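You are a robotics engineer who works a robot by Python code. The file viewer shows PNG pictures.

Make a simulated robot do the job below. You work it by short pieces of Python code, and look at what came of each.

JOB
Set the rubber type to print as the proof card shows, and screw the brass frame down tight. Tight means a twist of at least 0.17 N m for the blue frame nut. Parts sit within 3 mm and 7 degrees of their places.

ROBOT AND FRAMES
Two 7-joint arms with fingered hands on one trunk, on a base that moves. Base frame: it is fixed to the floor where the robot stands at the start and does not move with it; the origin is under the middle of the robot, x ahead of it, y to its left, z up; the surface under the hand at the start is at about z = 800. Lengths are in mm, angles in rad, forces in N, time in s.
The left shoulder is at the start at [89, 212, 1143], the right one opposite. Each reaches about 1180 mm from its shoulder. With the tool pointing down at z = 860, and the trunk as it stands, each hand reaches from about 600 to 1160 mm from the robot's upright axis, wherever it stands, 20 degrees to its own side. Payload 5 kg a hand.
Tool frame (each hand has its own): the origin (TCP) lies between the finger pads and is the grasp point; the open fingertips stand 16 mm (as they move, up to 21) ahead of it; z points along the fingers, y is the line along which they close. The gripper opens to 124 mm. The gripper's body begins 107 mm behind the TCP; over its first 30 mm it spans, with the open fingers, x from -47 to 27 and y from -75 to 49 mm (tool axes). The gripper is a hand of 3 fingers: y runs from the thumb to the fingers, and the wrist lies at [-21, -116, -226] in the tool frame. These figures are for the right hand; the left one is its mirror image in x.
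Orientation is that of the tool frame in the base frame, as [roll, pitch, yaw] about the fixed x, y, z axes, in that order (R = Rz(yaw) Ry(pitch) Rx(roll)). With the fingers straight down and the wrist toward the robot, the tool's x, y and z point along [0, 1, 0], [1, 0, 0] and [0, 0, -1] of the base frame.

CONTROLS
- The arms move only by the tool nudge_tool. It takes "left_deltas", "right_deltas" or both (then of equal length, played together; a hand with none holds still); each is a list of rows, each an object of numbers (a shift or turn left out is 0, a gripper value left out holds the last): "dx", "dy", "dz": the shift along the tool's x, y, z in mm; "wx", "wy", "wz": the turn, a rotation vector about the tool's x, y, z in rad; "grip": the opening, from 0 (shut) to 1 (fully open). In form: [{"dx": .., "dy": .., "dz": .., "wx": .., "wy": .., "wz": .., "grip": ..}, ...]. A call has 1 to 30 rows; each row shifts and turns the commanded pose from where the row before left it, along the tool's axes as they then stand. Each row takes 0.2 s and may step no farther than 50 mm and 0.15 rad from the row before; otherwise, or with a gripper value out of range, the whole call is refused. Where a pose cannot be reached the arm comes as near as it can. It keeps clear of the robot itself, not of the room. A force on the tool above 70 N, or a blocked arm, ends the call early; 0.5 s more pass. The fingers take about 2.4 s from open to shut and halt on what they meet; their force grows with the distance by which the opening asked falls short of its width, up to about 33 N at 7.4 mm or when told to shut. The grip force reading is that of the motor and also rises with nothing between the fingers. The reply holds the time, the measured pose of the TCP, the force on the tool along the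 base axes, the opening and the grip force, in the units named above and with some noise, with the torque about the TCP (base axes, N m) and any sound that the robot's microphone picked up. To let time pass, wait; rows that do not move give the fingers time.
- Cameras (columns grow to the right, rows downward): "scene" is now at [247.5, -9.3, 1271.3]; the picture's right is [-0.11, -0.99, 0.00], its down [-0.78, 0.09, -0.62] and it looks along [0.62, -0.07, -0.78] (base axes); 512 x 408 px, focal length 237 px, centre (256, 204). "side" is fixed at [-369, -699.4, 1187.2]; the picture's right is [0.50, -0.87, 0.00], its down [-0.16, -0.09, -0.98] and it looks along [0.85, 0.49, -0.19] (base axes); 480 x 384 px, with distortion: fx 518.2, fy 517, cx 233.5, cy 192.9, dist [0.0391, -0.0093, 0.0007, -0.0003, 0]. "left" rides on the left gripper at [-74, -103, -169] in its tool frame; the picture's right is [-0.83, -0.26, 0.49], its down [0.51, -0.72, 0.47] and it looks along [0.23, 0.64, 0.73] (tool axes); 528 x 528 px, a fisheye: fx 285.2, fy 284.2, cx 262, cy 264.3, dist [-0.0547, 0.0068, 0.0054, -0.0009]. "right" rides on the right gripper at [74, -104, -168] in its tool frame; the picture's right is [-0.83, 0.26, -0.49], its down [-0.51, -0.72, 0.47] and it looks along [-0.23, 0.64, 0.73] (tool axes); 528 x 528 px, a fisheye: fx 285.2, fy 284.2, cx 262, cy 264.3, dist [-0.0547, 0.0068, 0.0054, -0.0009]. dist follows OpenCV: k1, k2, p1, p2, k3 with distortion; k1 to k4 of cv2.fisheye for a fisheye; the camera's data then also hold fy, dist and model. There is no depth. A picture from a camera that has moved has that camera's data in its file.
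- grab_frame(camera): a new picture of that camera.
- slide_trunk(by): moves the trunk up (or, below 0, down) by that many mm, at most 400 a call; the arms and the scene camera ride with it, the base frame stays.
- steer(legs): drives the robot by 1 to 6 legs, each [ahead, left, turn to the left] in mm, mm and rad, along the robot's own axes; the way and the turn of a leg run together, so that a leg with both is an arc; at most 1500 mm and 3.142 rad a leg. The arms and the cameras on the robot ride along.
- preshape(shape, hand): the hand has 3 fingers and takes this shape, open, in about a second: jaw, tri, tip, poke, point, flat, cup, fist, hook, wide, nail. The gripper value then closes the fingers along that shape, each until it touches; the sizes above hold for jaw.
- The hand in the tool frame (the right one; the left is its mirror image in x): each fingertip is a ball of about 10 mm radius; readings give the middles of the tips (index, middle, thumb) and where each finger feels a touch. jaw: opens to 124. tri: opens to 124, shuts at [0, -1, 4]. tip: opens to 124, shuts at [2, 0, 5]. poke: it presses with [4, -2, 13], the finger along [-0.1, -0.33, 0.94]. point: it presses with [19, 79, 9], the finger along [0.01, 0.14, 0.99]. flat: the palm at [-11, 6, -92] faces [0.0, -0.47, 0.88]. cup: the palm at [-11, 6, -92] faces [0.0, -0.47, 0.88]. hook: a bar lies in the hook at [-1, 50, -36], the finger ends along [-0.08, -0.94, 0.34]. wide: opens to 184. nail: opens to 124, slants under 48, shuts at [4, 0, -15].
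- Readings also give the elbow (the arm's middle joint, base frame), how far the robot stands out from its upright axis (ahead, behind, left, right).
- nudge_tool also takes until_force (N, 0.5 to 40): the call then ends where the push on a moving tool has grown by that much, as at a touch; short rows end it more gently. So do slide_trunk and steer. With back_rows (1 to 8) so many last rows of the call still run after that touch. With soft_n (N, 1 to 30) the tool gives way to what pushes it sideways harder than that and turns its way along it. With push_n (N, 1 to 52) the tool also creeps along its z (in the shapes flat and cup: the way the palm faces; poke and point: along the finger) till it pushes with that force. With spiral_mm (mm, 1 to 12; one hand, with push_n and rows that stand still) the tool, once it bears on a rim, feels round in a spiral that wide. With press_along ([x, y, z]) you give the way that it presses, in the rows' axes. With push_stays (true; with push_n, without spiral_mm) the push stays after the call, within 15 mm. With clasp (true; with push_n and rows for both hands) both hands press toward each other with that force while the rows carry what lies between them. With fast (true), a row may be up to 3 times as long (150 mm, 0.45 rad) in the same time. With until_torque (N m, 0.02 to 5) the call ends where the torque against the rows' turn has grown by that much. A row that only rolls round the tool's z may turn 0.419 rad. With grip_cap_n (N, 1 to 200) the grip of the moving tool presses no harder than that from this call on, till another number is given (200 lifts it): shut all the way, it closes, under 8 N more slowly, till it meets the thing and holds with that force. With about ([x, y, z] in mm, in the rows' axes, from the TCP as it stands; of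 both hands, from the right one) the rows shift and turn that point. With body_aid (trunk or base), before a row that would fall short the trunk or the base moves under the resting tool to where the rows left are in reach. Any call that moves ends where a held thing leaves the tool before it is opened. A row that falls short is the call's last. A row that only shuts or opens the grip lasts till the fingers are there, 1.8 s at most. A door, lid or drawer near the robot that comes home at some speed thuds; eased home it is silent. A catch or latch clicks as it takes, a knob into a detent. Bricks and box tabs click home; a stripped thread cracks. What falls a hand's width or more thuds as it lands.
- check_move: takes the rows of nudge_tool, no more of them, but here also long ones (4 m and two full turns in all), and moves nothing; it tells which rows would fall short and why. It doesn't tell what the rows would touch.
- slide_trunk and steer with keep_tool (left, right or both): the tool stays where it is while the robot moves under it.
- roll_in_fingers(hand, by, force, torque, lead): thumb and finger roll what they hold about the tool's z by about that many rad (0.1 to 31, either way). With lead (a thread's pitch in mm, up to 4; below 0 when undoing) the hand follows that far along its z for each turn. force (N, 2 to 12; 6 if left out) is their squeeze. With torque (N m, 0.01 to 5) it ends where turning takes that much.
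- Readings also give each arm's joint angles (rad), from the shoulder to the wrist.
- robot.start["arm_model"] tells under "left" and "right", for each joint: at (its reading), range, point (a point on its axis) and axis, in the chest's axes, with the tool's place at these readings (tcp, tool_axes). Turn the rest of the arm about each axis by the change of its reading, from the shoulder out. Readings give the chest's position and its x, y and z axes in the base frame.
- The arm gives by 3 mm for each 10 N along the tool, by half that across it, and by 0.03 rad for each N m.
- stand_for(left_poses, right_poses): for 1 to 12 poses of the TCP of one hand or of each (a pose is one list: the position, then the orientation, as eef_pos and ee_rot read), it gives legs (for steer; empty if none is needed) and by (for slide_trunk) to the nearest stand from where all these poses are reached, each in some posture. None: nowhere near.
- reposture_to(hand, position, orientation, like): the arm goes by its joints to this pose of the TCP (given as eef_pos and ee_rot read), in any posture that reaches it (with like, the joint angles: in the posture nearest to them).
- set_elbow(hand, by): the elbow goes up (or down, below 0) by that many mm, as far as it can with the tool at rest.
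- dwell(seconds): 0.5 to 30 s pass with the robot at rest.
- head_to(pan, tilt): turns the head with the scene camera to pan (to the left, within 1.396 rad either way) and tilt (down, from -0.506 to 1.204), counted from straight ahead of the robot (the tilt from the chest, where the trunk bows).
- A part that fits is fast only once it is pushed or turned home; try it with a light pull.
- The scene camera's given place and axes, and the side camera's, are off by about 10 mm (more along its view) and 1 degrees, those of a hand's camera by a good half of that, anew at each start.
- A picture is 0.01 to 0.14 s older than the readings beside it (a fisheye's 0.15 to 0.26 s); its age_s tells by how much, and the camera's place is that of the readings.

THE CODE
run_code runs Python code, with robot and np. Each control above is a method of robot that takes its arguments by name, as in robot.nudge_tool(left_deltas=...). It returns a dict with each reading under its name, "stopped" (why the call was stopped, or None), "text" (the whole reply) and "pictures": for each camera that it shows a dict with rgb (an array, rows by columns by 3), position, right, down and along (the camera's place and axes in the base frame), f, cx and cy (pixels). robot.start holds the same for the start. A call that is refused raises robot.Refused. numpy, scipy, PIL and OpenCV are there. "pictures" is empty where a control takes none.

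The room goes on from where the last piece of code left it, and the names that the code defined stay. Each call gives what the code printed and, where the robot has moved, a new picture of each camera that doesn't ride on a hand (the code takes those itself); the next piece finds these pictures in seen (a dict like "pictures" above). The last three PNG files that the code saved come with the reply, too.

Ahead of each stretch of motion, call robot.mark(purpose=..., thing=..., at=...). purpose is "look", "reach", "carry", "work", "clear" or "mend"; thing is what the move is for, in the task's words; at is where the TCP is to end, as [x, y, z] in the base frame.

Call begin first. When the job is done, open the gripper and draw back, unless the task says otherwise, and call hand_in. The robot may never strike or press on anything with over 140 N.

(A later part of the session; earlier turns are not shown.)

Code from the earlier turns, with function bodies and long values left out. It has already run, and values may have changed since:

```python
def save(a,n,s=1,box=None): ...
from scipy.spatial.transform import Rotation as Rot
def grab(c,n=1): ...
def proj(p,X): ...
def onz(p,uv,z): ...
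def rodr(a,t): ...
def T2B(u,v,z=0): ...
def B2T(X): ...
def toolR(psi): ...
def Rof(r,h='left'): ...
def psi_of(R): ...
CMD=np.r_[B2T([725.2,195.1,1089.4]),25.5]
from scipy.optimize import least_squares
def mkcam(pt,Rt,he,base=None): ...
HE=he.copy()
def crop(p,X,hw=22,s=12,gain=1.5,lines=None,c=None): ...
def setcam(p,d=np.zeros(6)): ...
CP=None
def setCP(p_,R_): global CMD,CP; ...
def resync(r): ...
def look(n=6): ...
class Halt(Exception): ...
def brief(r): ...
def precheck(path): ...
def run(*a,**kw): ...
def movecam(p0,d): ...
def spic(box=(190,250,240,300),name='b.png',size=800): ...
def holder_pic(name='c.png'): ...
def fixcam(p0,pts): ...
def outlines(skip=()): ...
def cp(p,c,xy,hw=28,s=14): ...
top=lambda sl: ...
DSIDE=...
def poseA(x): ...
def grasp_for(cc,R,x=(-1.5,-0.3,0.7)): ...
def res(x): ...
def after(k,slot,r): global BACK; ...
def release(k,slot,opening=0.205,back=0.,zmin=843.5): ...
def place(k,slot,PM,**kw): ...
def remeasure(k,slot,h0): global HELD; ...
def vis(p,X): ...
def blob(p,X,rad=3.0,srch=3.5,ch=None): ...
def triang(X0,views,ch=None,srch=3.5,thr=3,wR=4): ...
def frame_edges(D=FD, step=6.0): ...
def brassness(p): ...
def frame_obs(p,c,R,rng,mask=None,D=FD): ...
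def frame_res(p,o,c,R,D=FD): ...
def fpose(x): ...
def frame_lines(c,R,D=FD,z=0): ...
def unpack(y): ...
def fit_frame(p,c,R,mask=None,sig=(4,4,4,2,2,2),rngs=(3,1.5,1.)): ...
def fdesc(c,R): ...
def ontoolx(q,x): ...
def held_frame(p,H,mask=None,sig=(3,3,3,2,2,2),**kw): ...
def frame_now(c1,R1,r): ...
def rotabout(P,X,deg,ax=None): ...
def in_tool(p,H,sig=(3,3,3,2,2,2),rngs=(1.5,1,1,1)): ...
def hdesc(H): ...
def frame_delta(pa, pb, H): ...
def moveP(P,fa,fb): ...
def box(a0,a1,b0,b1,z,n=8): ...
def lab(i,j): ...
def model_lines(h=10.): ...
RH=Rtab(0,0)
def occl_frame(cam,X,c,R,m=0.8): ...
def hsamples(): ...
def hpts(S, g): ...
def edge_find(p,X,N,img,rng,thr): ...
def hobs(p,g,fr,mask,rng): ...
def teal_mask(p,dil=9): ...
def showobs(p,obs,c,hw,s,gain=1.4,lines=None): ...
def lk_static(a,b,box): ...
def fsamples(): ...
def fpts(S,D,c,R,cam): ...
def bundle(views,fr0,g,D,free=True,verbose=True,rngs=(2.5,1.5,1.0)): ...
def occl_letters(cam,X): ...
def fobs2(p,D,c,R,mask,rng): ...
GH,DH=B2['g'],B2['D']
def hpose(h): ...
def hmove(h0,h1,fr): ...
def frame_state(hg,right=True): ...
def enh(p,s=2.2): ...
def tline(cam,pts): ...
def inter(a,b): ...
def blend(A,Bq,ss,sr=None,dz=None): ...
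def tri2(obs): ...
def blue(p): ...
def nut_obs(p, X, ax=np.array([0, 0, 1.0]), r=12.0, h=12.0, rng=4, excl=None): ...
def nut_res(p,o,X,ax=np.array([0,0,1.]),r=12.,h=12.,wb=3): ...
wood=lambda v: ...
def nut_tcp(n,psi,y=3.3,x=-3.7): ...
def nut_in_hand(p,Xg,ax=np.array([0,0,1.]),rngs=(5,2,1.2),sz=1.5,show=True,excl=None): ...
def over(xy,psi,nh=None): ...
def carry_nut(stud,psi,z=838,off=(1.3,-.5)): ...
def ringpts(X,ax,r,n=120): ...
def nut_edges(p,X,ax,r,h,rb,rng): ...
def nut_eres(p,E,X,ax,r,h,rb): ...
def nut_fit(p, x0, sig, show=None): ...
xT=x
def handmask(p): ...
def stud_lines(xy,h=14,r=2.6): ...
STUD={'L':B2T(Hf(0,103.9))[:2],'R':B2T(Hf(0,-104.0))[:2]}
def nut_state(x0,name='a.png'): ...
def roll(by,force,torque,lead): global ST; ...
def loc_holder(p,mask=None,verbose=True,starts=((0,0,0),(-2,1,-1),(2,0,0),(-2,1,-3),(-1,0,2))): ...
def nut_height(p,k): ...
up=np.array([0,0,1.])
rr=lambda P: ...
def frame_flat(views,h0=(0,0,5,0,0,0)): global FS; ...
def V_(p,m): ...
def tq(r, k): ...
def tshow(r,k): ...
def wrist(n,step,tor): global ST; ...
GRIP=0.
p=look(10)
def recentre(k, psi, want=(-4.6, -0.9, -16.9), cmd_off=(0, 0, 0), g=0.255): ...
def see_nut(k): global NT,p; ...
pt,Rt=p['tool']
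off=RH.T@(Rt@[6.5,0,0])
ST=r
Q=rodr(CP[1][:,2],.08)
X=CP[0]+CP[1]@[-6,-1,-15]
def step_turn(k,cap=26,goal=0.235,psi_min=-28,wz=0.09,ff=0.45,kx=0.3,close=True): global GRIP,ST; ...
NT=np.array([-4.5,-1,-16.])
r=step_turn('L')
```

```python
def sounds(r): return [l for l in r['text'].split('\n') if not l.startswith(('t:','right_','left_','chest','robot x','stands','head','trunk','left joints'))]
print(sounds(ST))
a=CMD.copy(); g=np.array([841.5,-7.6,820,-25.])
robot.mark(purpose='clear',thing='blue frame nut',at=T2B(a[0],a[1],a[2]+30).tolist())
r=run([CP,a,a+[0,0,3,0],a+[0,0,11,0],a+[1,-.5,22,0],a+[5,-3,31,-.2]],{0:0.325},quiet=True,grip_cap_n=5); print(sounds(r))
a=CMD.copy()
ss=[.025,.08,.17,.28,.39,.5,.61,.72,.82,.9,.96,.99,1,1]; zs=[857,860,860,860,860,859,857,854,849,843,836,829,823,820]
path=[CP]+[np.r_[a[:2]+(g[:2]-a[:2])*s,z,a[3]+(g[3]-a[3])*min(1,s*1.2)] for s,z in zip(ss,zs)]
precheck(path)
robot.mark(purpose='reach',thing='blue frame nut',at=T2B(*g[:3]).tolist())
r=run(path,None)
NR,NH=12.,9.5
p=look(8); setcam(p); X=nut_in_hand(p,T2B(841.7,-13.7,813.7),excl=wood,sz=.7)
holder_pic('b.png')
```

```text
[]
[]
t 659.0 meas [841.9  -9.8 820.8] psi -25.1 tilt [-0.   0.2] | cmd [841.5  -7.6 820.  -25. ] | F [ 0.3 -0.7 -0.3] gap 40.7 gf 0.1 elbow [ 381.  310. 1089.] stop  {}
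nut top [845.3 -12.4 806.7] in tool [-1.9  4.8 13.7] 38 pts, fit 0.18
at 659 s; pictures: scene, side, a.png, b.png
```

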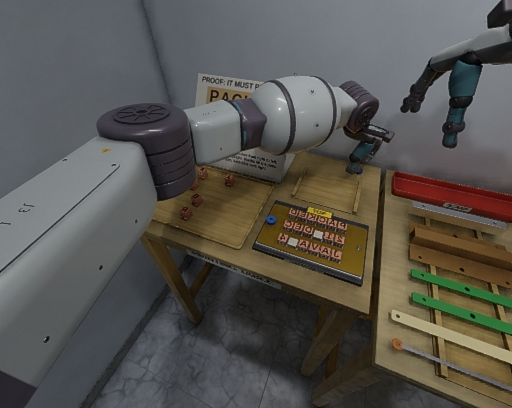

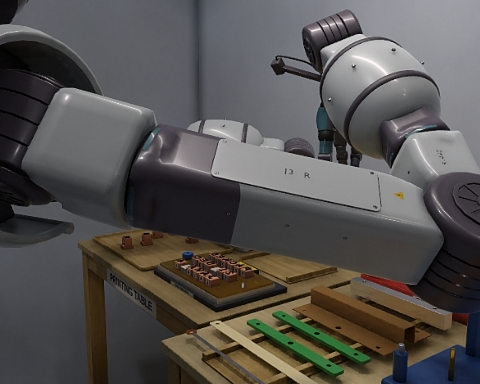

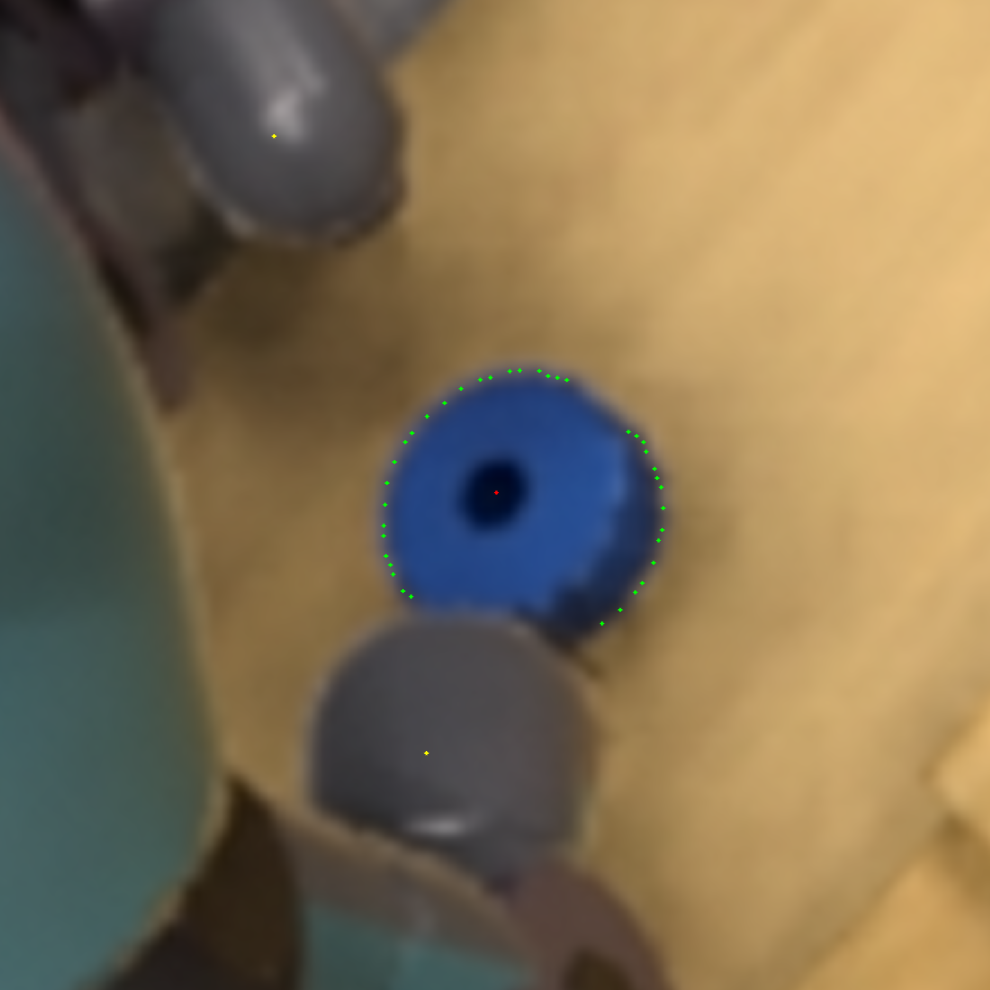

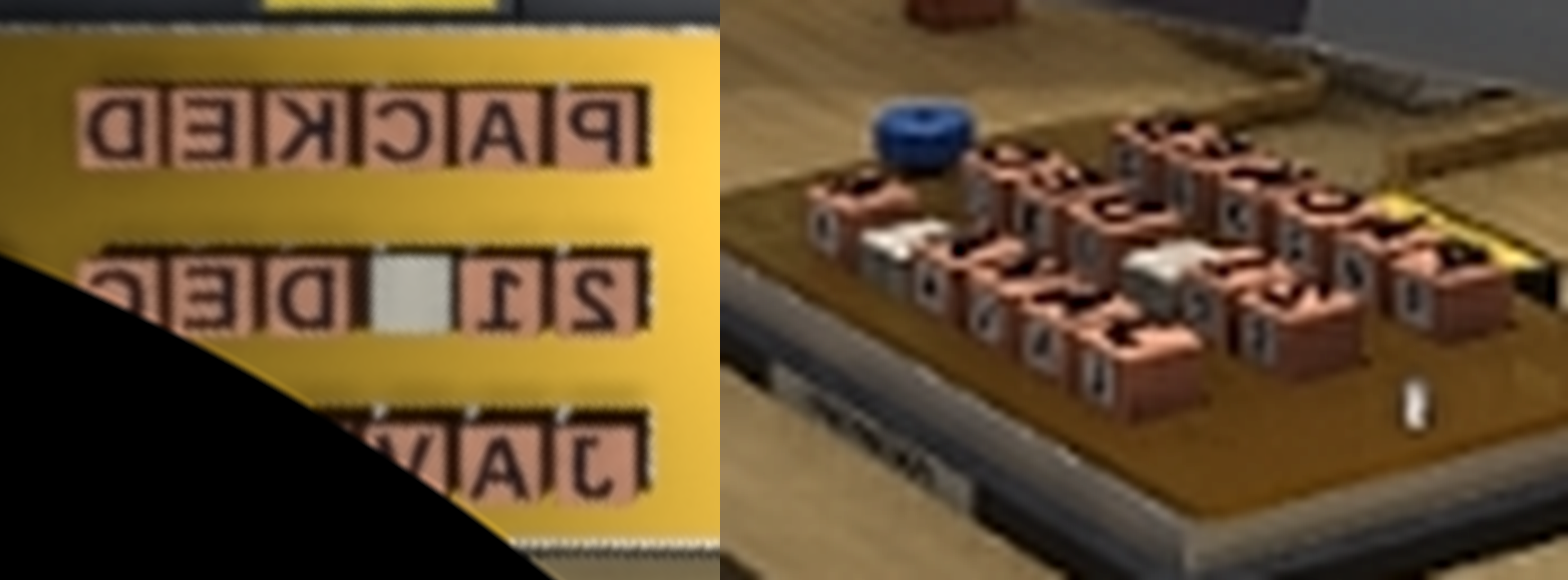

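```python
def bore_in_tool(p,z,q0):
    q=blob(p,q0,rad=5,srch=6,ch=2)[0]; pt,Rt=p['tool']; return Rt.T@(onz(p,q,z)-pt)
n=bore_in_tool(p,813.2,X); print(n.round(1))
a=CMD.copy(); d=B2T(toolR(a[3])@[n[0]+4.2,0,0])[:2]; print(d)
robot.mark(purpose='reach',thing='blue frame nut',at=T2B(a[0]+d[0],a[1]+d[1],795).tolist())
r=run([CP]+[np.r_[a[:2]+d,z,a[3]] for z in(816,811,806,801,797,794,791)],None,until_force=2.5)
print(r['left_fingertips'],r.get('left_touch'))
p=look(8); setcam(p); pt,Rt=p['tool']; n=bore_in_tool(p,pt[2]+16.7,pt+Rt@[-4,1.5,-16.7]); print(n.round(1))
save(crop(p,pt+Rt@n,55,9,1.6),'a.png')
```

```text
[-4.8  1.   7.2]
[-0.23776981 -0.50878178]
t 661.0 meas [840.8  -9.5 796.4] psi -25.1 tilt [ 0. -0.] | cmd [841.3  -8.1 796.4 -25. ] | F [-0.  -0.9 -0.2] gap 40.8 gf 0.2 elbow [ 380.  308. 1073.] stop stopped in row 7 (left hand): the force on the tool changed by as much as w {'left_touch': [[-8.8, 25.2, -3.7], None, None]}
[[-3.4, 29.7, -15.5], [13.0, -3.7, -57.2], [-3.3, -30.7, -16.9]] [[-8.8, 25.2, -3.7], None, None]
[ -3.    3.5 -16.7]
at 661 s; pictures: scene, side, a.png
```

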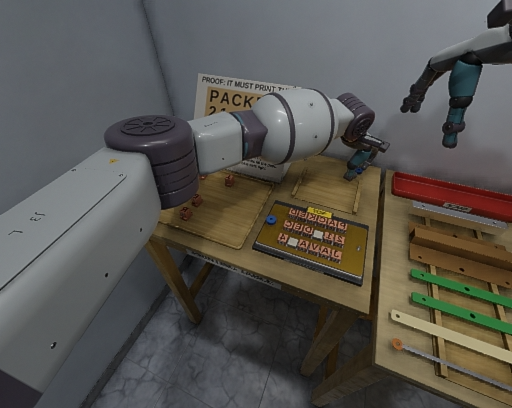

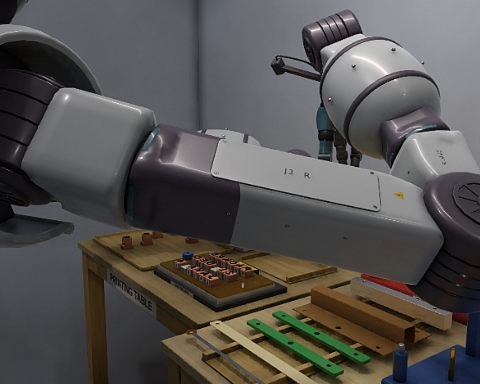

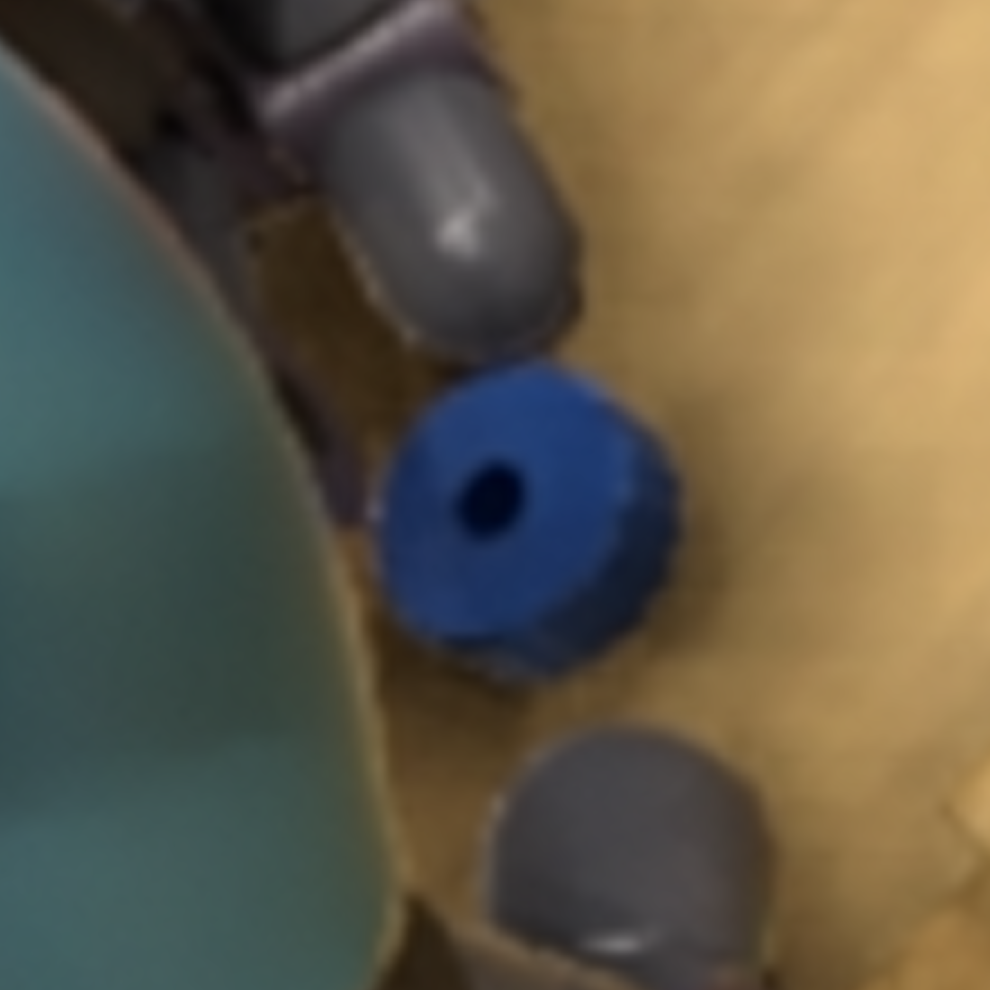

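```python
robot.mark(purpose='reach',thing='blue frame nut',at=CP[0].tolist())
r=robot.nudge_tool(left_deltas=[dict(grip=0.0)],push_n=3,grip_cap_n=5); ST=r; GRIP=0.; resync(r)
print(brief(r)); print(r['left_fingertips'],r.get('left_touch'))
p=look(8); setcam(p); pt,Rt=p['tool']; n=bore_in_tool(p,pt[2]+17.5,pt+Rt@[-4,-1,-17.]); print(n.round(1))
xR,im0=nut_fit(p,xT,[3,3,.7,15,15,.02,.02,.1])
tc=r.get('left_touch') or [None]*3
if not(tc[0] and tc[2] and 17<r['left_finger_gap']<23 and abs(n[0]+4)<3): save(im0,'a.png'); raise Halt('pinch not as expected')
psi=12; t=over(STUD['R'],psi,(xR[0],-1.0))+[1.6,-.8]; a=CMD.copy(); z=836; g=np.r_[t,z,psi]
s=np.array([0,0,.004,.02,.06,.14,.25,.37,.49,.61,.73,.84,.92,.97,.995,1,1]); sp=np.array([0,0,0,0,0,0,.02,.08,.2,.36,.54,.72,.87,.96,1,1,1])
zs=[a[2]+k for k in[4,12,20,29,38,46,51,54,55,55,55,55,55,53]]+[z+7,z+2.5,z]
path=[CP]+[np.r_[a[:2]+(g[:2]-a[:2])*k,zk,a[3]+(g[3]-a[3])*kp] for k,kp,zk in zip(s,sp,zs)]
precheck(path)
robot.mark(purpose='carry',thing='blue frame nut',at=T2B(*g[:3]).tolist())
r=run(path,None); print(r['left_fingertips'],r.get('left_touch'))
p=look(10); loc_holder(p); x,im=nut_fit(p,xR,[3,3,1.,15,15,.02,.02,.1]); pt,Rt=p['tool']
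print('nut axis',B2T(pt+Rt@[x[0],x[1]-.4,-5]).round(2),'stud',STUD['R'].round(2))
save(np.hstack([im0,im]),'a.png'); save(crop(p,None,170,3.2,1.3,model_lines()+stud_lines(STUD['R']),c=(230,300)),'b.png'); spic((215,255,265,295),'c.png',900)
```

```text
t 663.1 meas [841.3 -10.9 794.7] psi -25.1 tilt [0.  0.1] | cmd [841.3 -10.9 794.7 -25.1] | F [1.2 0.1 2.6] gap 18.6 gf 4.5 elbow [ 383.  306. 1072.] stop 
[[-4.5, 17.1, -14.1], [13.1, -3.2, -67.9], [-3.0, -22.5, -17.5]] [[-3.0, 11.4, -12.1], None, [-2.4, -14.8, -16.8]]
[ -2.3  -1.2 -17.5]
nut [  0.47   2.24 -11.72  -1.34   0.25  12.38   7.39   3.12] +- [0.3 0.5 0.7 0.7 0.7 0.  0.  0.1] 90 fit 0.31
t 666.8 meas [527.8 -38.4 834.7] psi 11.8 tilt [-0.1 -0.4] | cmd [528.2 -39.4 836.   12. ] | F [-0.5 -0.  -0.2] gap 18.0 gf 5.1 elbow [ 349.  400. 1094.] stop  {'left_touch': [[-2.9, 9.8, -14.7], None, [-2.4, -15.4, -17.3]]}
[[-5.3, 17.1, -14.2], [12.4, -4.2, -68.8], [-3.0, -22.5, -17.5]] [[-2.9, 9.8, -14.7], None, [-2.4, -15.4, -17.3]]
tool true [525.37 -35.84 833.32] cmd [528.2 -39.4 836.   11.8] pts 262 fit 0.14 rot [ 0.01 -0.63 -0.04]
nut [ -0.58   1.4  -12.66   0.36   1.3   12.38   7.39   3.2 ] +- [0.3 0.4 0.6 0.6 0.7 0.  0.  0.1] 86 fit 0.20
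nut axis [526.43 -36.2  838.33] stud [525.48 -38.39]
at 667 s; pictures: scene, side, a.png, b.png, c.png
```

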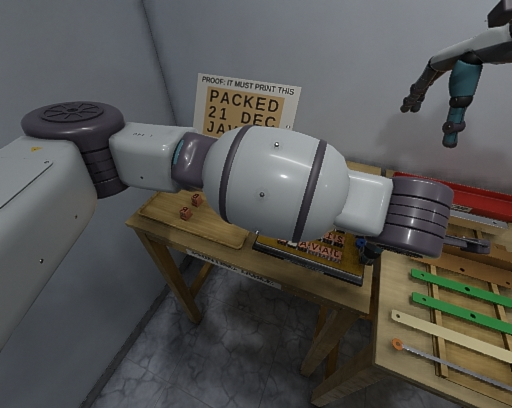

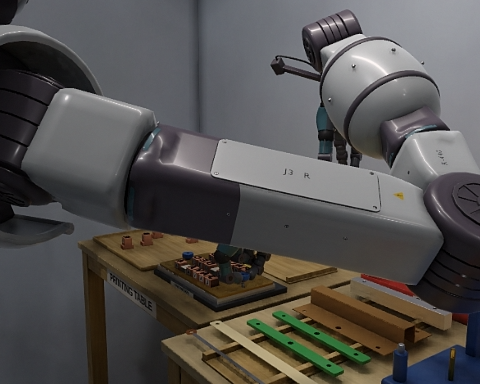

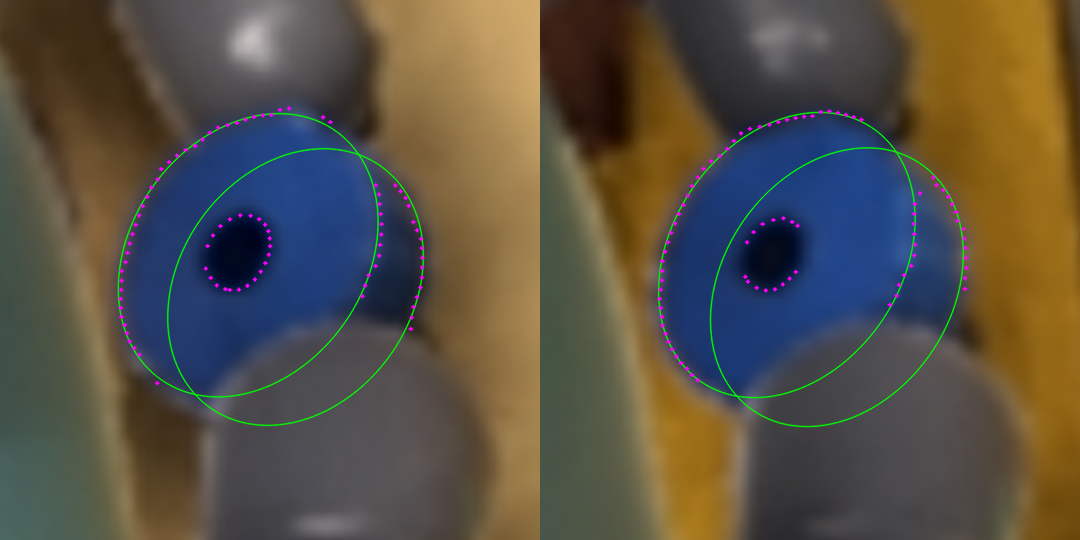

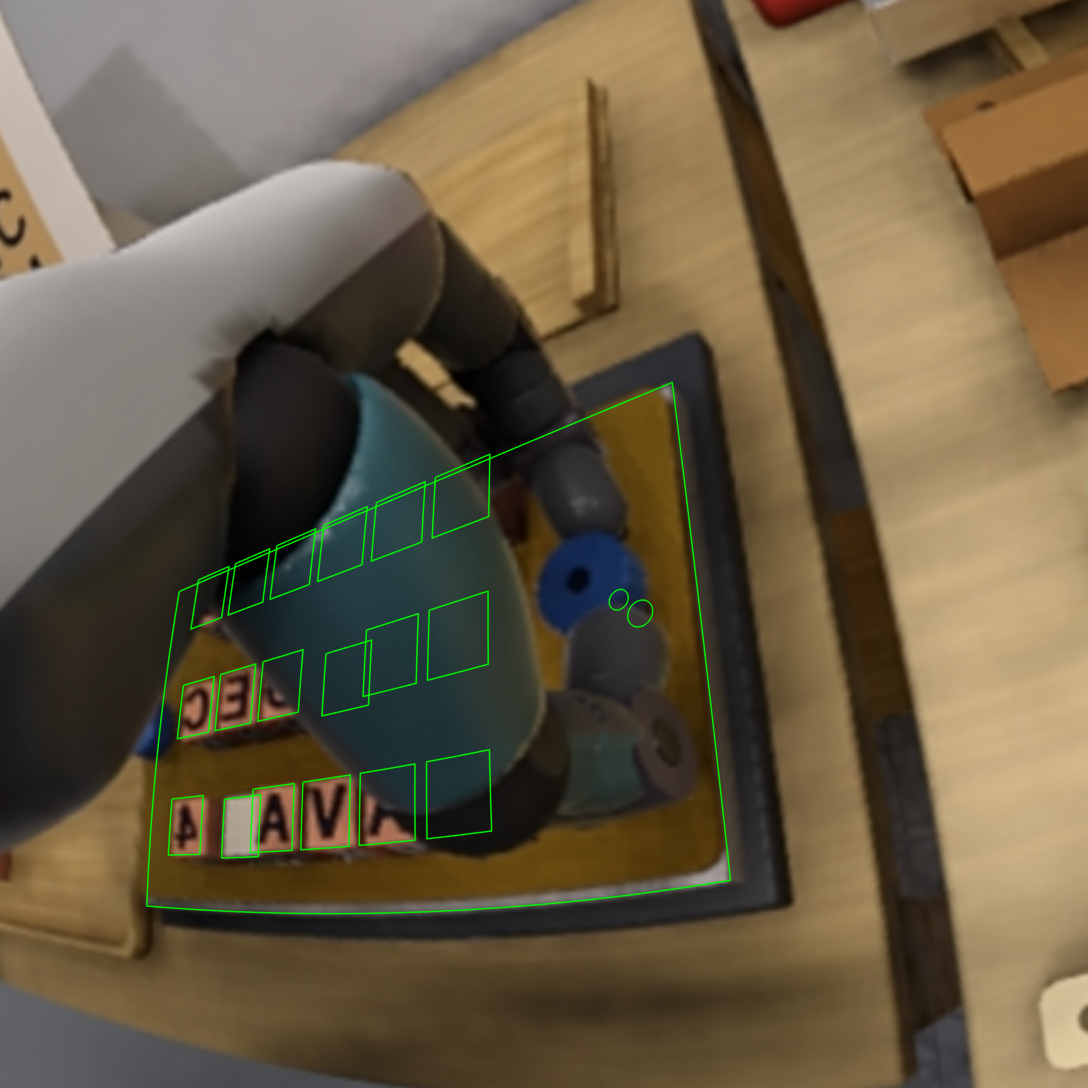

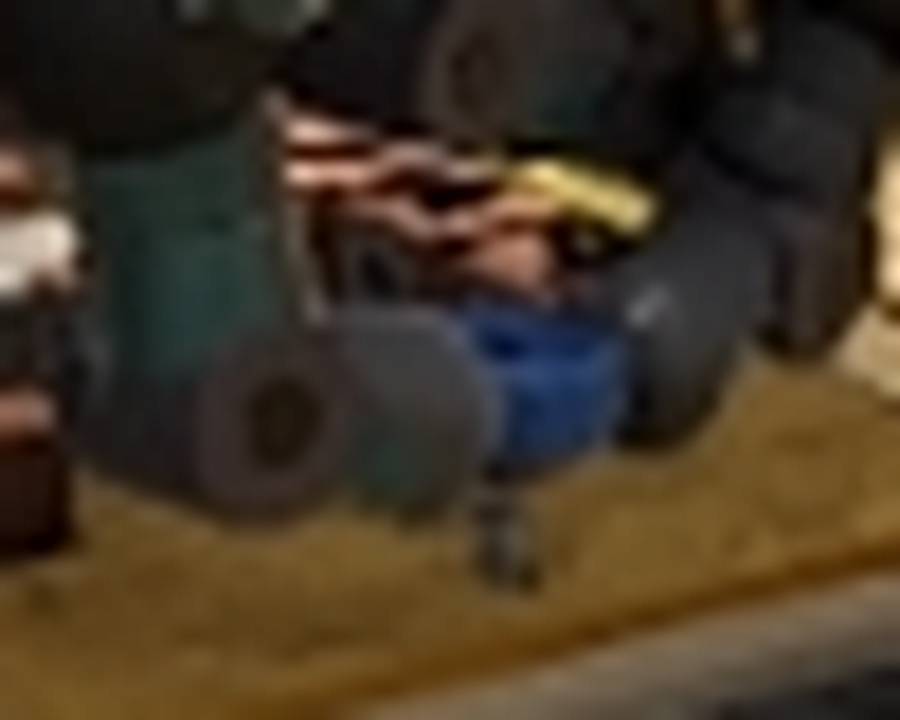

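```python
def loc_holder(p,mask=None,verbose=True,starts=((0,0,0),(-2,1,-1),(2,0,0),(-2,1,-3),(-1,0,2))):
    setcam(p); mask=handmask(p) if mask is None else mask; best=None; right=B2T(p['tool'][0])[1]<0
    for st in starts:
        d=np.r_[RH@np.array(st,float),0,0,0]; setcam(p,d)
        for rng in(3,2,1.2,1.):
            S,Q,N=hobs(p,GH,None,mask,rng); keep=(S[:,5]>=0)|((S[:,5]==-1)&(S[:,0]<0))|(right&(S[:,5]==-2)&(S[:,1]<0)); S,Q,N=S[keep],Q[keep],N[keep]; X,_=hpts(S,GH)
            def res(d):
                c=mkcam(p['tp'][0]+d[:3],Rot.from_rotvec(d[3:]).as_matrix()@p['tp'][1],HE); e=((proj(c,X)-Q)*N).sum(1)/.3
                return np.r_[np.sign(e)*np.sqrt(np.log1p(e**2))*.6,d[:3]/2,d[3:]/.005]
            s=least_squares(res,d,x_scale=[1,1,1,.004,.004,.004]); d=s.x; setcam(p,d)
        e=np.abs(((proj(p,X)-Q)*N).sum(1)); sc=(e<.4).sum()
        if best is None or sc>best[0]: best=(sc,d,len(X),np.median(e),Q)
    setcam(p,best[1]); p['Q']=best[4]
    if verbose: print('tool true',B2T(p['tool'][0]).round(2),'cmd',p['cmd'].round(1),'pts',best[2],'fit %.2f'%best[3],'rot',np.degrees(best[1][3:]).round(2))
    return p
loc_holder(p); pt,Rt=p['tool']; nR=bore_in_tool(p,pt[2]+16.6,pt+Rt@[-2.5,-1,-16.6]); print(nR.round(2))
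NA=B2T(pt+Rt@[nR[0],nR[1]-.2,-5]); print('nut axis',NA.round(2),'stud',STUD['R'].round(2))
save(showobs(p,[(p['Q'],(0,255,0))],np.array([200,350]),130,4,1.5,[box(-68.2,68.2,-118.2,118.2,0,20)]),'b.png')
sd=movecam(grab('side',16),DSIDE)
save(crop(sd,T2B(*STUD['R'],838),16,28,1.8,stud_lines(STUD['R'])+[rr(ringpts(pt+Rt@nR,up,12)[0]),rr(ringpts(pt+Rt@nR,up,3)[0])]),'a.png')
```

```text
tool true [525.37 -35.85 833.32] cmd [528.2 -39.4 836.   11.8] pts 266 fit 0.14 rot [ 0.01 -0.63 -0.04]
[ -1.84  -0.98 -16.6 ]
nut axis [524.54 -37.88 838.32] stud [525.48 -38.39]
at 667 s; pictures: b.png, a.png
```

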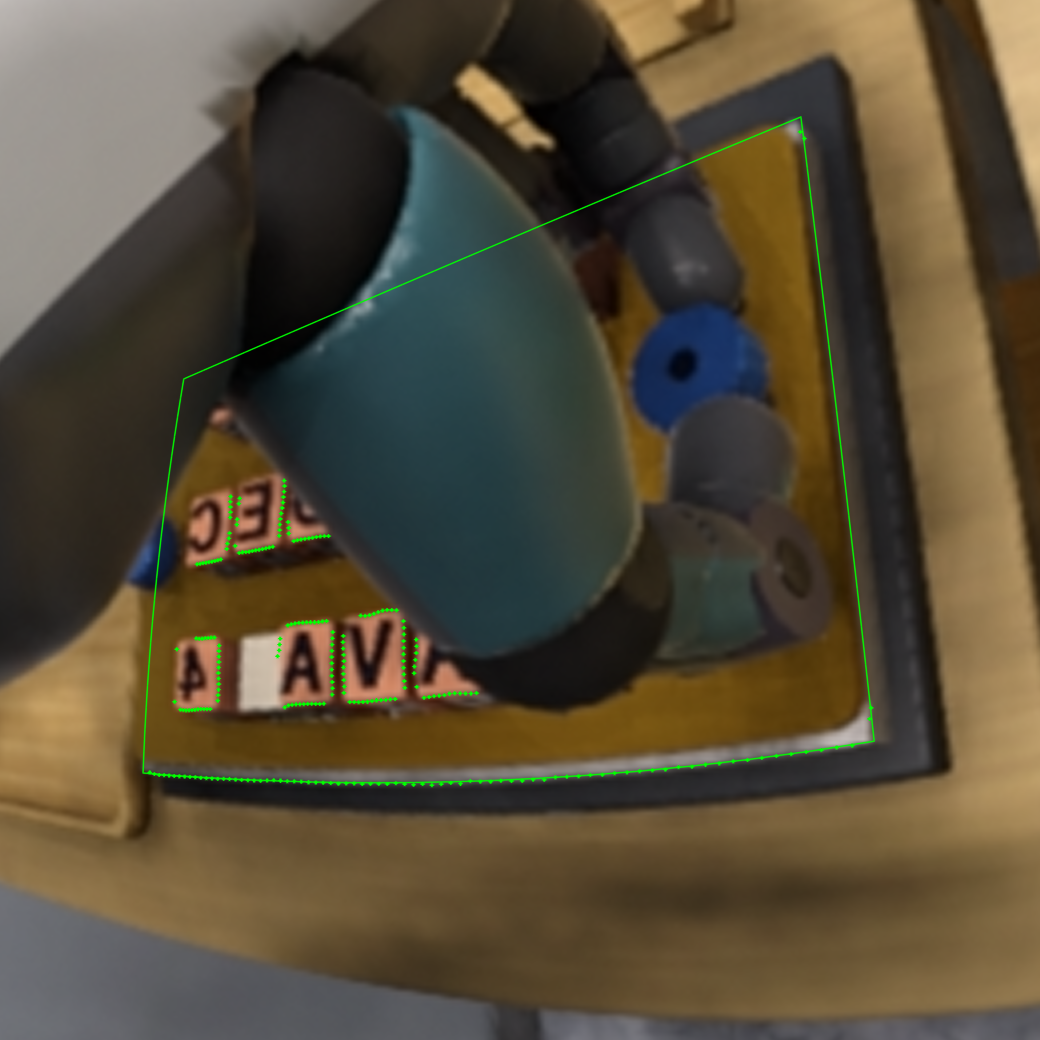

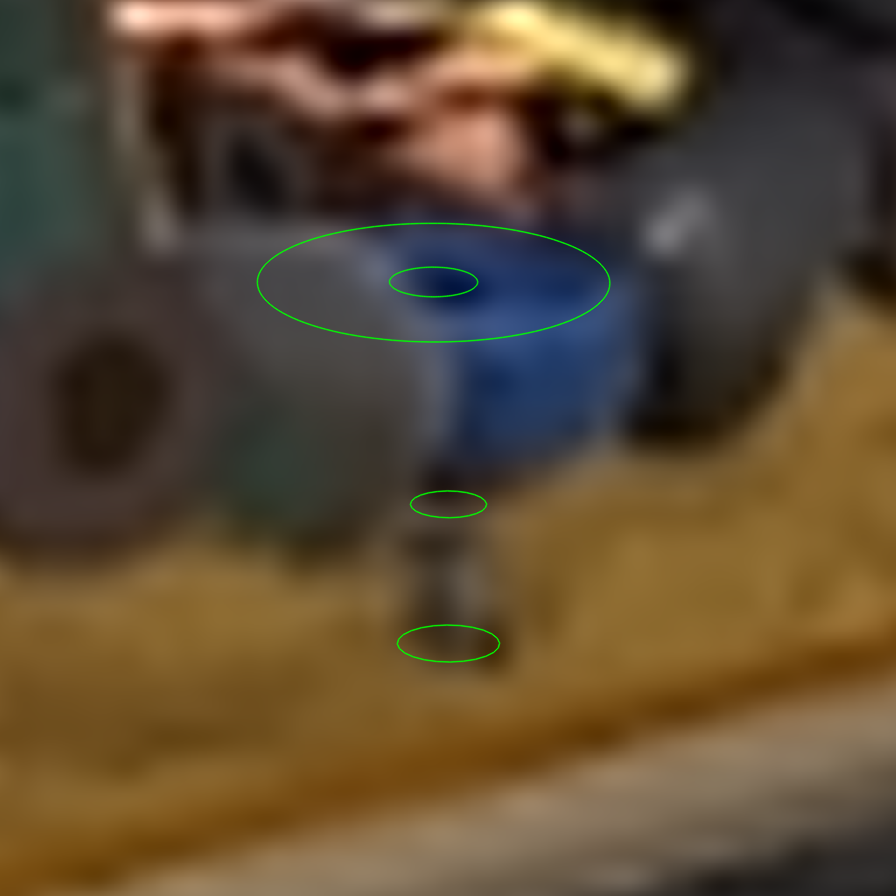

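```python
a=CMD.copy(); d=np.array([0.3,-0.2])
robot.mark(purpose='carry',thing='blue frame nut',at=T2B(a[0]+d[0],a[1]+d[1],a[2]-9).tolist())
r=run([CP]+[np.r_[a[:2]+d,a[2]-k,a[3]] for k in(2.5,5,6.5,8,9.5,11,12.5,14)],None,until_force=2)
print(r['left_fingertips'],r.get('left_touch'),sounds(r))
see_nut('R'); sd=movecam(grab('side',16),DSIDE)
save(crop(sd,T2B(*STUD['R'],838),16,28,1.8,[rr(ringpts(T2B(*STUD['R'],841),up,12)[0]),rr(ringpts(T2B(*STUD['R'],841),up,3)[0])]),'b.png')
x,im=nut_fit(p,[NT[0],NT[1],NT[2],0,0,12.1,8.5,3.05],[3,3,.3,15,15,.3,.5,.1]); save(im,'c.png')
```

```text
t 668.5 meas [528.4 -37.8 826.3] psi 11.8 tilt [0.1 0.3] | cmd [528.5 -39.6 826.3  11.8] | F [-0.8  0.7 -0.4] gap 17.6 gf 4.9 elbow [ 352.  395. 1092.] stop stopped in row 6 (left hand): the force on the tool changed by as much as w {'left_touch': [[-1.4, 9.5, -14.2], None, [-1.4, -14.3, -16.9]]}
[[-5.3, 17.1, -14.2], [12.4, -4.2, -68.8], [-3.0, -22.5, -17.5]] [[-1.4, 9.5, -14.2], None, [-1.4, -14.3, -16.9]] ["stopped in row 6 (left hand): the force on the tool changed by as much as was asked; the commanded pose now lies on the row's line, as far along as the tool got"]
tool true [526.61 -35.69 824.17] cmd [528.5 -39.6 826.3  11.8] pts 252 fit 0.17 rot [ 0.01 -0.64 -0.1 ]
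nut top (np.float64(841.35), np.float64(0.64)) in tool [ -2.3  -1.4 -17.2] [[-5.3, 17.1, -14.2], [-3.0, -22.5, -17.5]] [[-1.4, 9.5, -14.2], None, [-1.4, -14.3, -16.9]]
nut [ -2.36  -1.95 -17.2   -0.29   0.84  11.99   7.15   3.06] +- [0.2 0.2 0.3 0.6 0.8 0.1 0.2 0.1] 96 fit 0.23
at 668 s; pictures: scene, side, a.png, b.png, c.png
```

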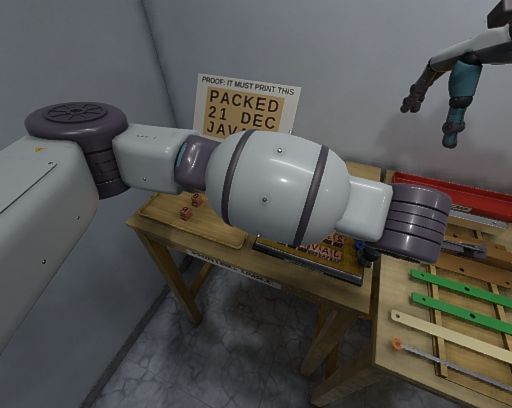

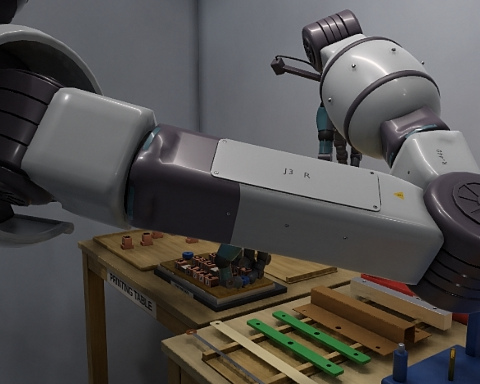

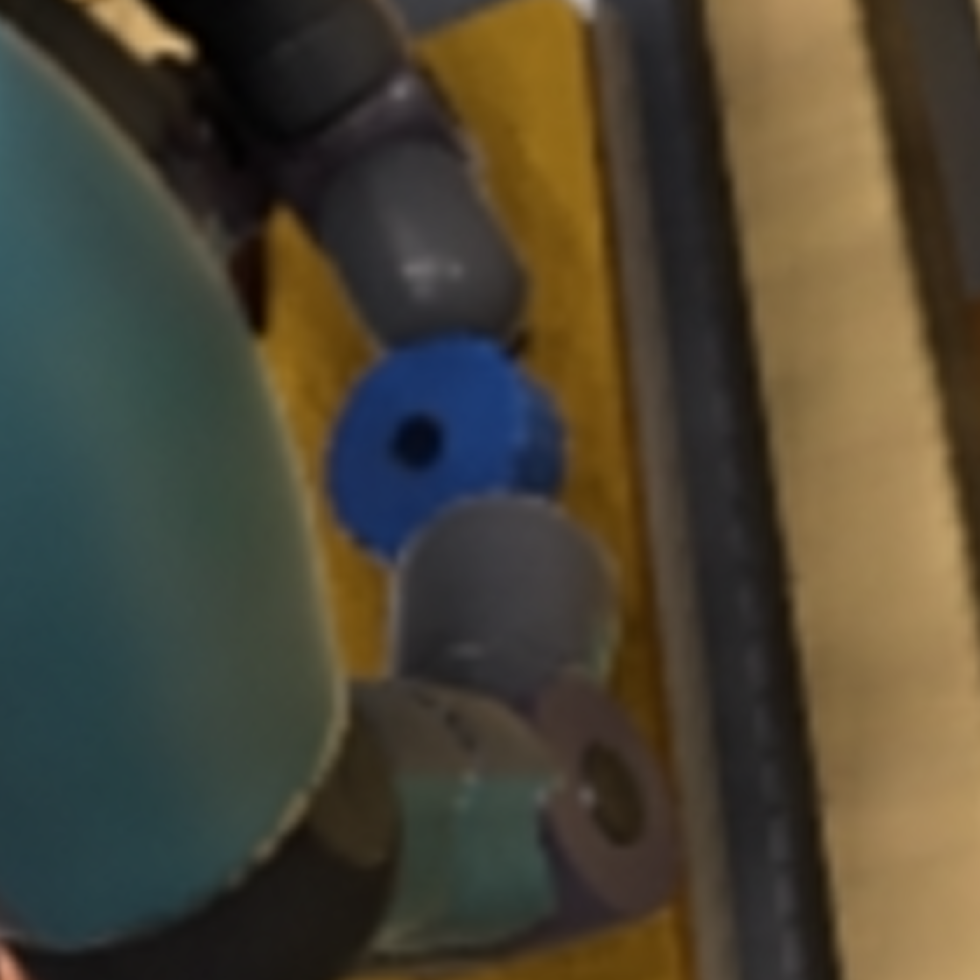

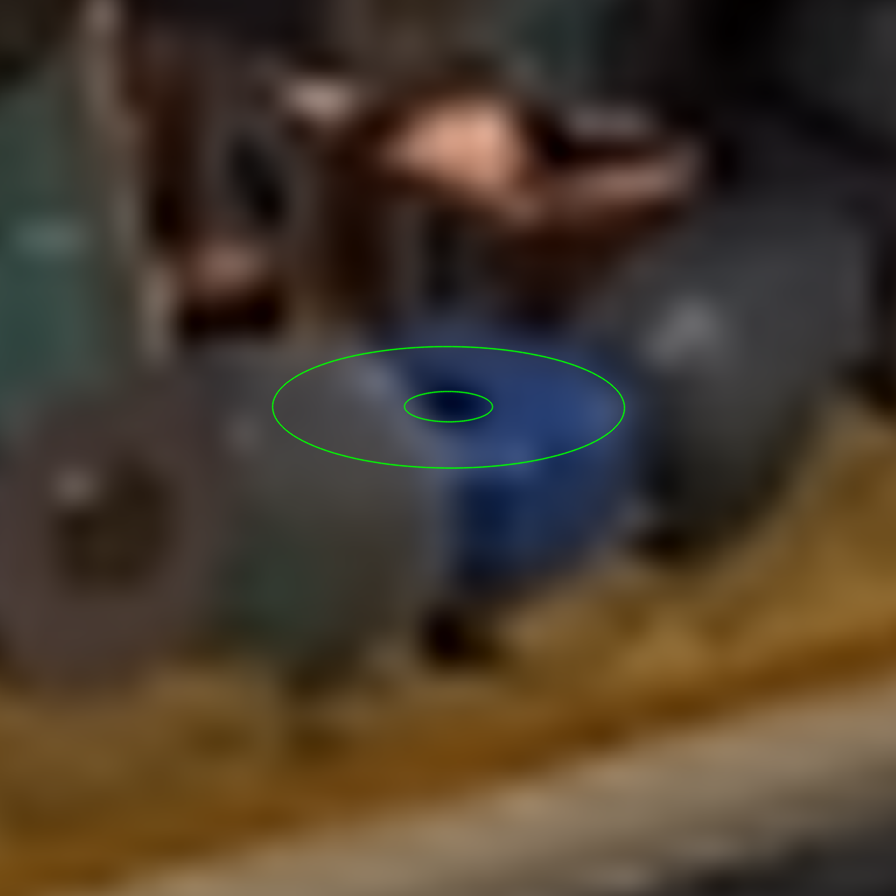

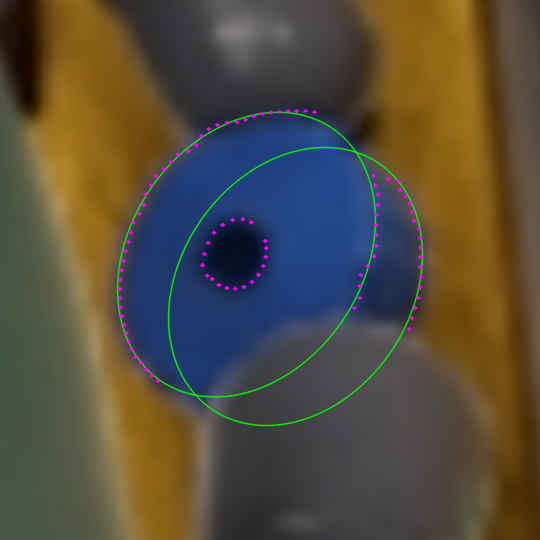

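```python
robot.mark(purpose='work',thing='blue frame nut',at=(CP[0]-[0,0,2]).tolist())
r=roll(13.,6,0.1,0.85); see_nut('R')
sd=movecam(grab('side',16),DSIDE)
save(crop(sd,T2B(*STUD['R'],838),16,28,1.8,[rr(ringpts(T2B(*STUD['R'],837.7),up,12)[0]),rr(ringpts(T2B(*STUD['R'],837.7),up,3)[0])]),'b.png')
```

```text
t: 716.1; left_eef_pos: [460.8, -261.9, 824.9]; left_ee_rot: [3.14, -0.005, 1.332]; left_contact_force: [0.0, 0.6, -0.2]; left_torque: [-0.01, -0.01, 0.0]; left_finger_gap: 26.8; left_finger_force: 0.0; left_fingertips: [[-6.9, 23.1, -13.4], [12.7, -4.0, -58.3], [-3.0, -24.2, -17.2]]; fingers rolled: 12.985; strokes: 24
tool true [526.52 -36.07 822.63] cmd [528.7 -38.  824.9  11.8] pts 257 fit 0.20 rot [-0.03 -0.6  -0.09]
nut top (np.float64(838.75), np.float64(1.01)) in tool [ -1.9  -1.3 -16.1] [[-6.9, 23.1, -13.4], [-3.0, -24.2, -17.2]] None
at 716 s; pictures: scene, side, a.png, b.png
```

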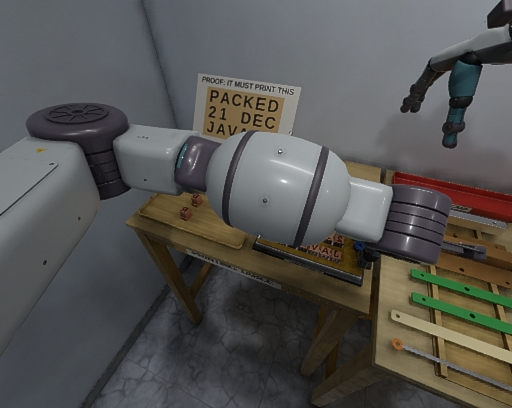

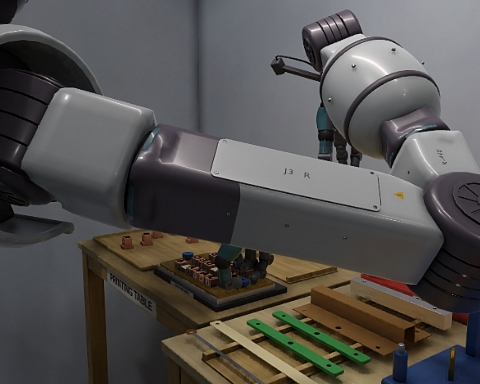

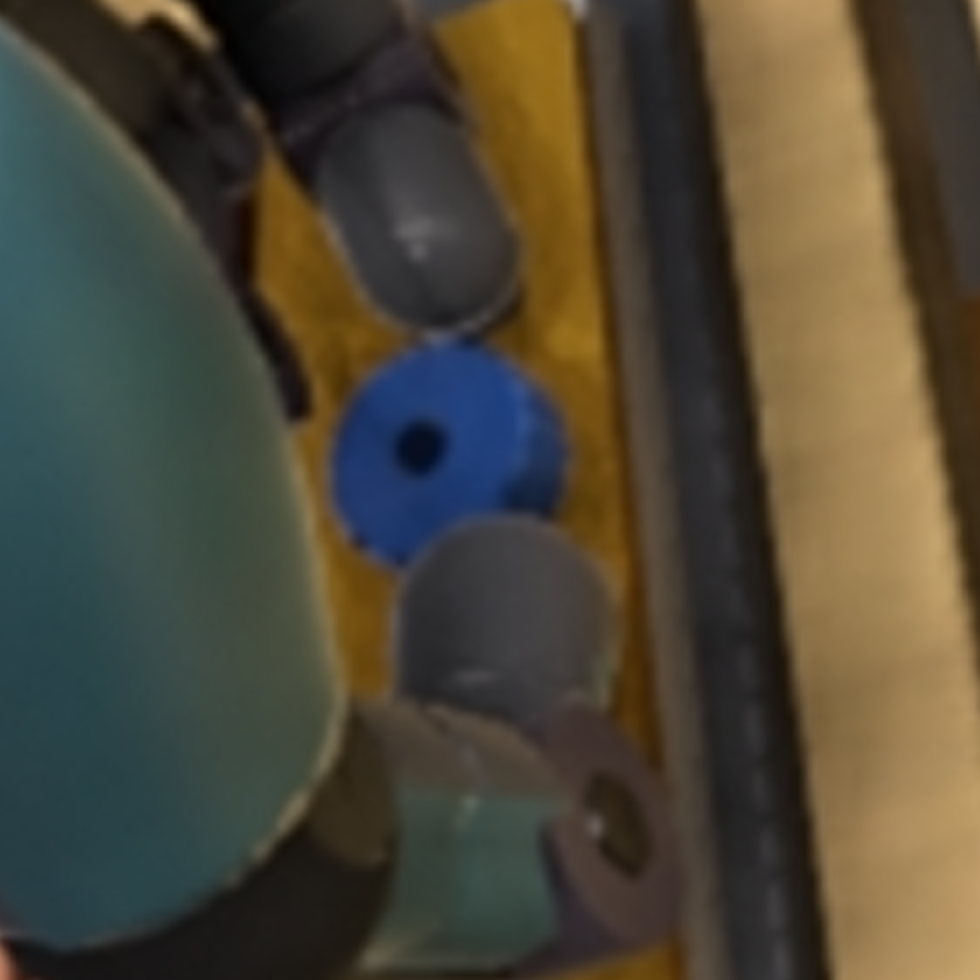

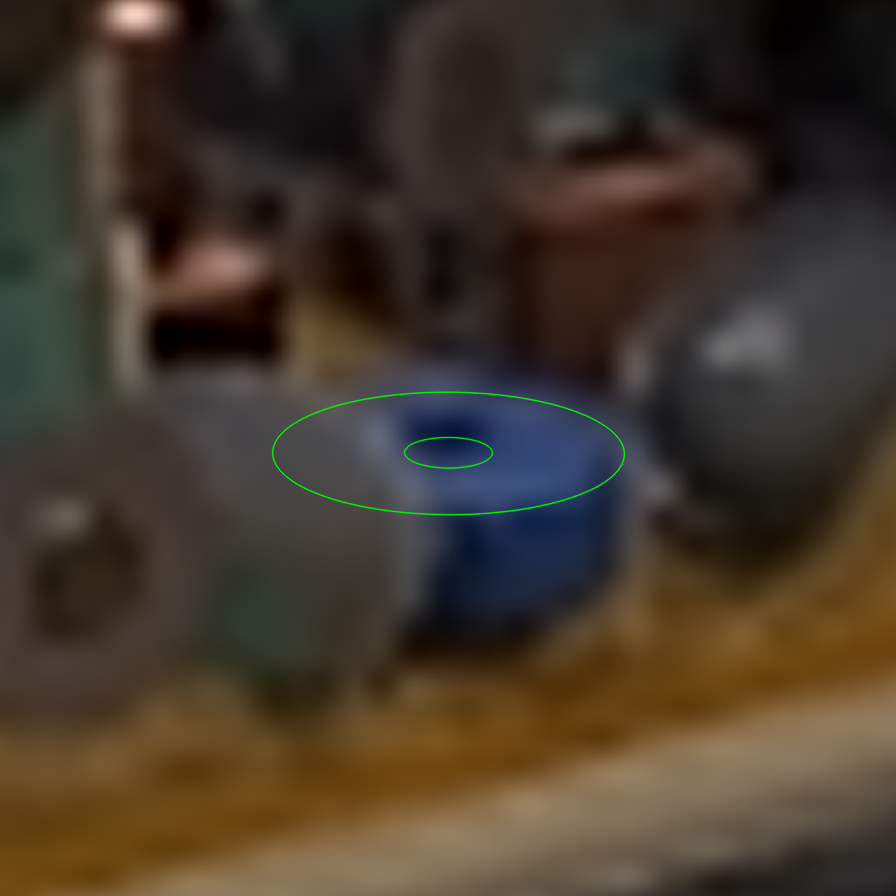

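```python
robot.mark(purpose='work',thing='blue frame nut',at=(CP[0]-[0,0,1]).tolist())
r=roll(12.,8,0.07,0.85); see_nut('R')
sd=movecam(grab('side',16),DSIDE)
save(crop(sd,T2B(*STUD['R'],838),16,28,1.8,[rr(ringpts(T2B(*STUD['R'],837.7),up,12)[0]),rr(ringpts(T2B(*STUD['R'],837.7),up,3)[0])]),'b.png')
```

```text
t: 758.6; left_eef_pos: [459.1, -259.9, 826.3]; left_ee_rot: [3.133, -0.001, 1.311]; left_contact_force: [-0.2, 0.1, -0.5]; left_torque: [0.0, -0.03, 0.0]; left_finger_gap: 41.1; left_finger_force: 0.0; left_fingertips: [[-3.8, 31.7, -14.1], [13.1, -4.7, -56.8], [-3.1, -32.7, -16.7]]; fingers rolled: 8.063; strokes: 14; stopped: the twist at the wrist rose to the torque asked for
tool true [525.13 -34.98 824.11] cmd [526.3 -36.9 826.3  10.6] pts 269 fit 0.15 rot [ 0.22 -0.41 -1.79]
nut top (np.float64(837.8), np.float64(0.51)) in tool [ -3.3   0.  -13.7] [[-3.8, 31.7, -14.1], [-3.1, -32.7, -16.7]] None
at 759 s; pictures: scene, side, a.png, b.png
```

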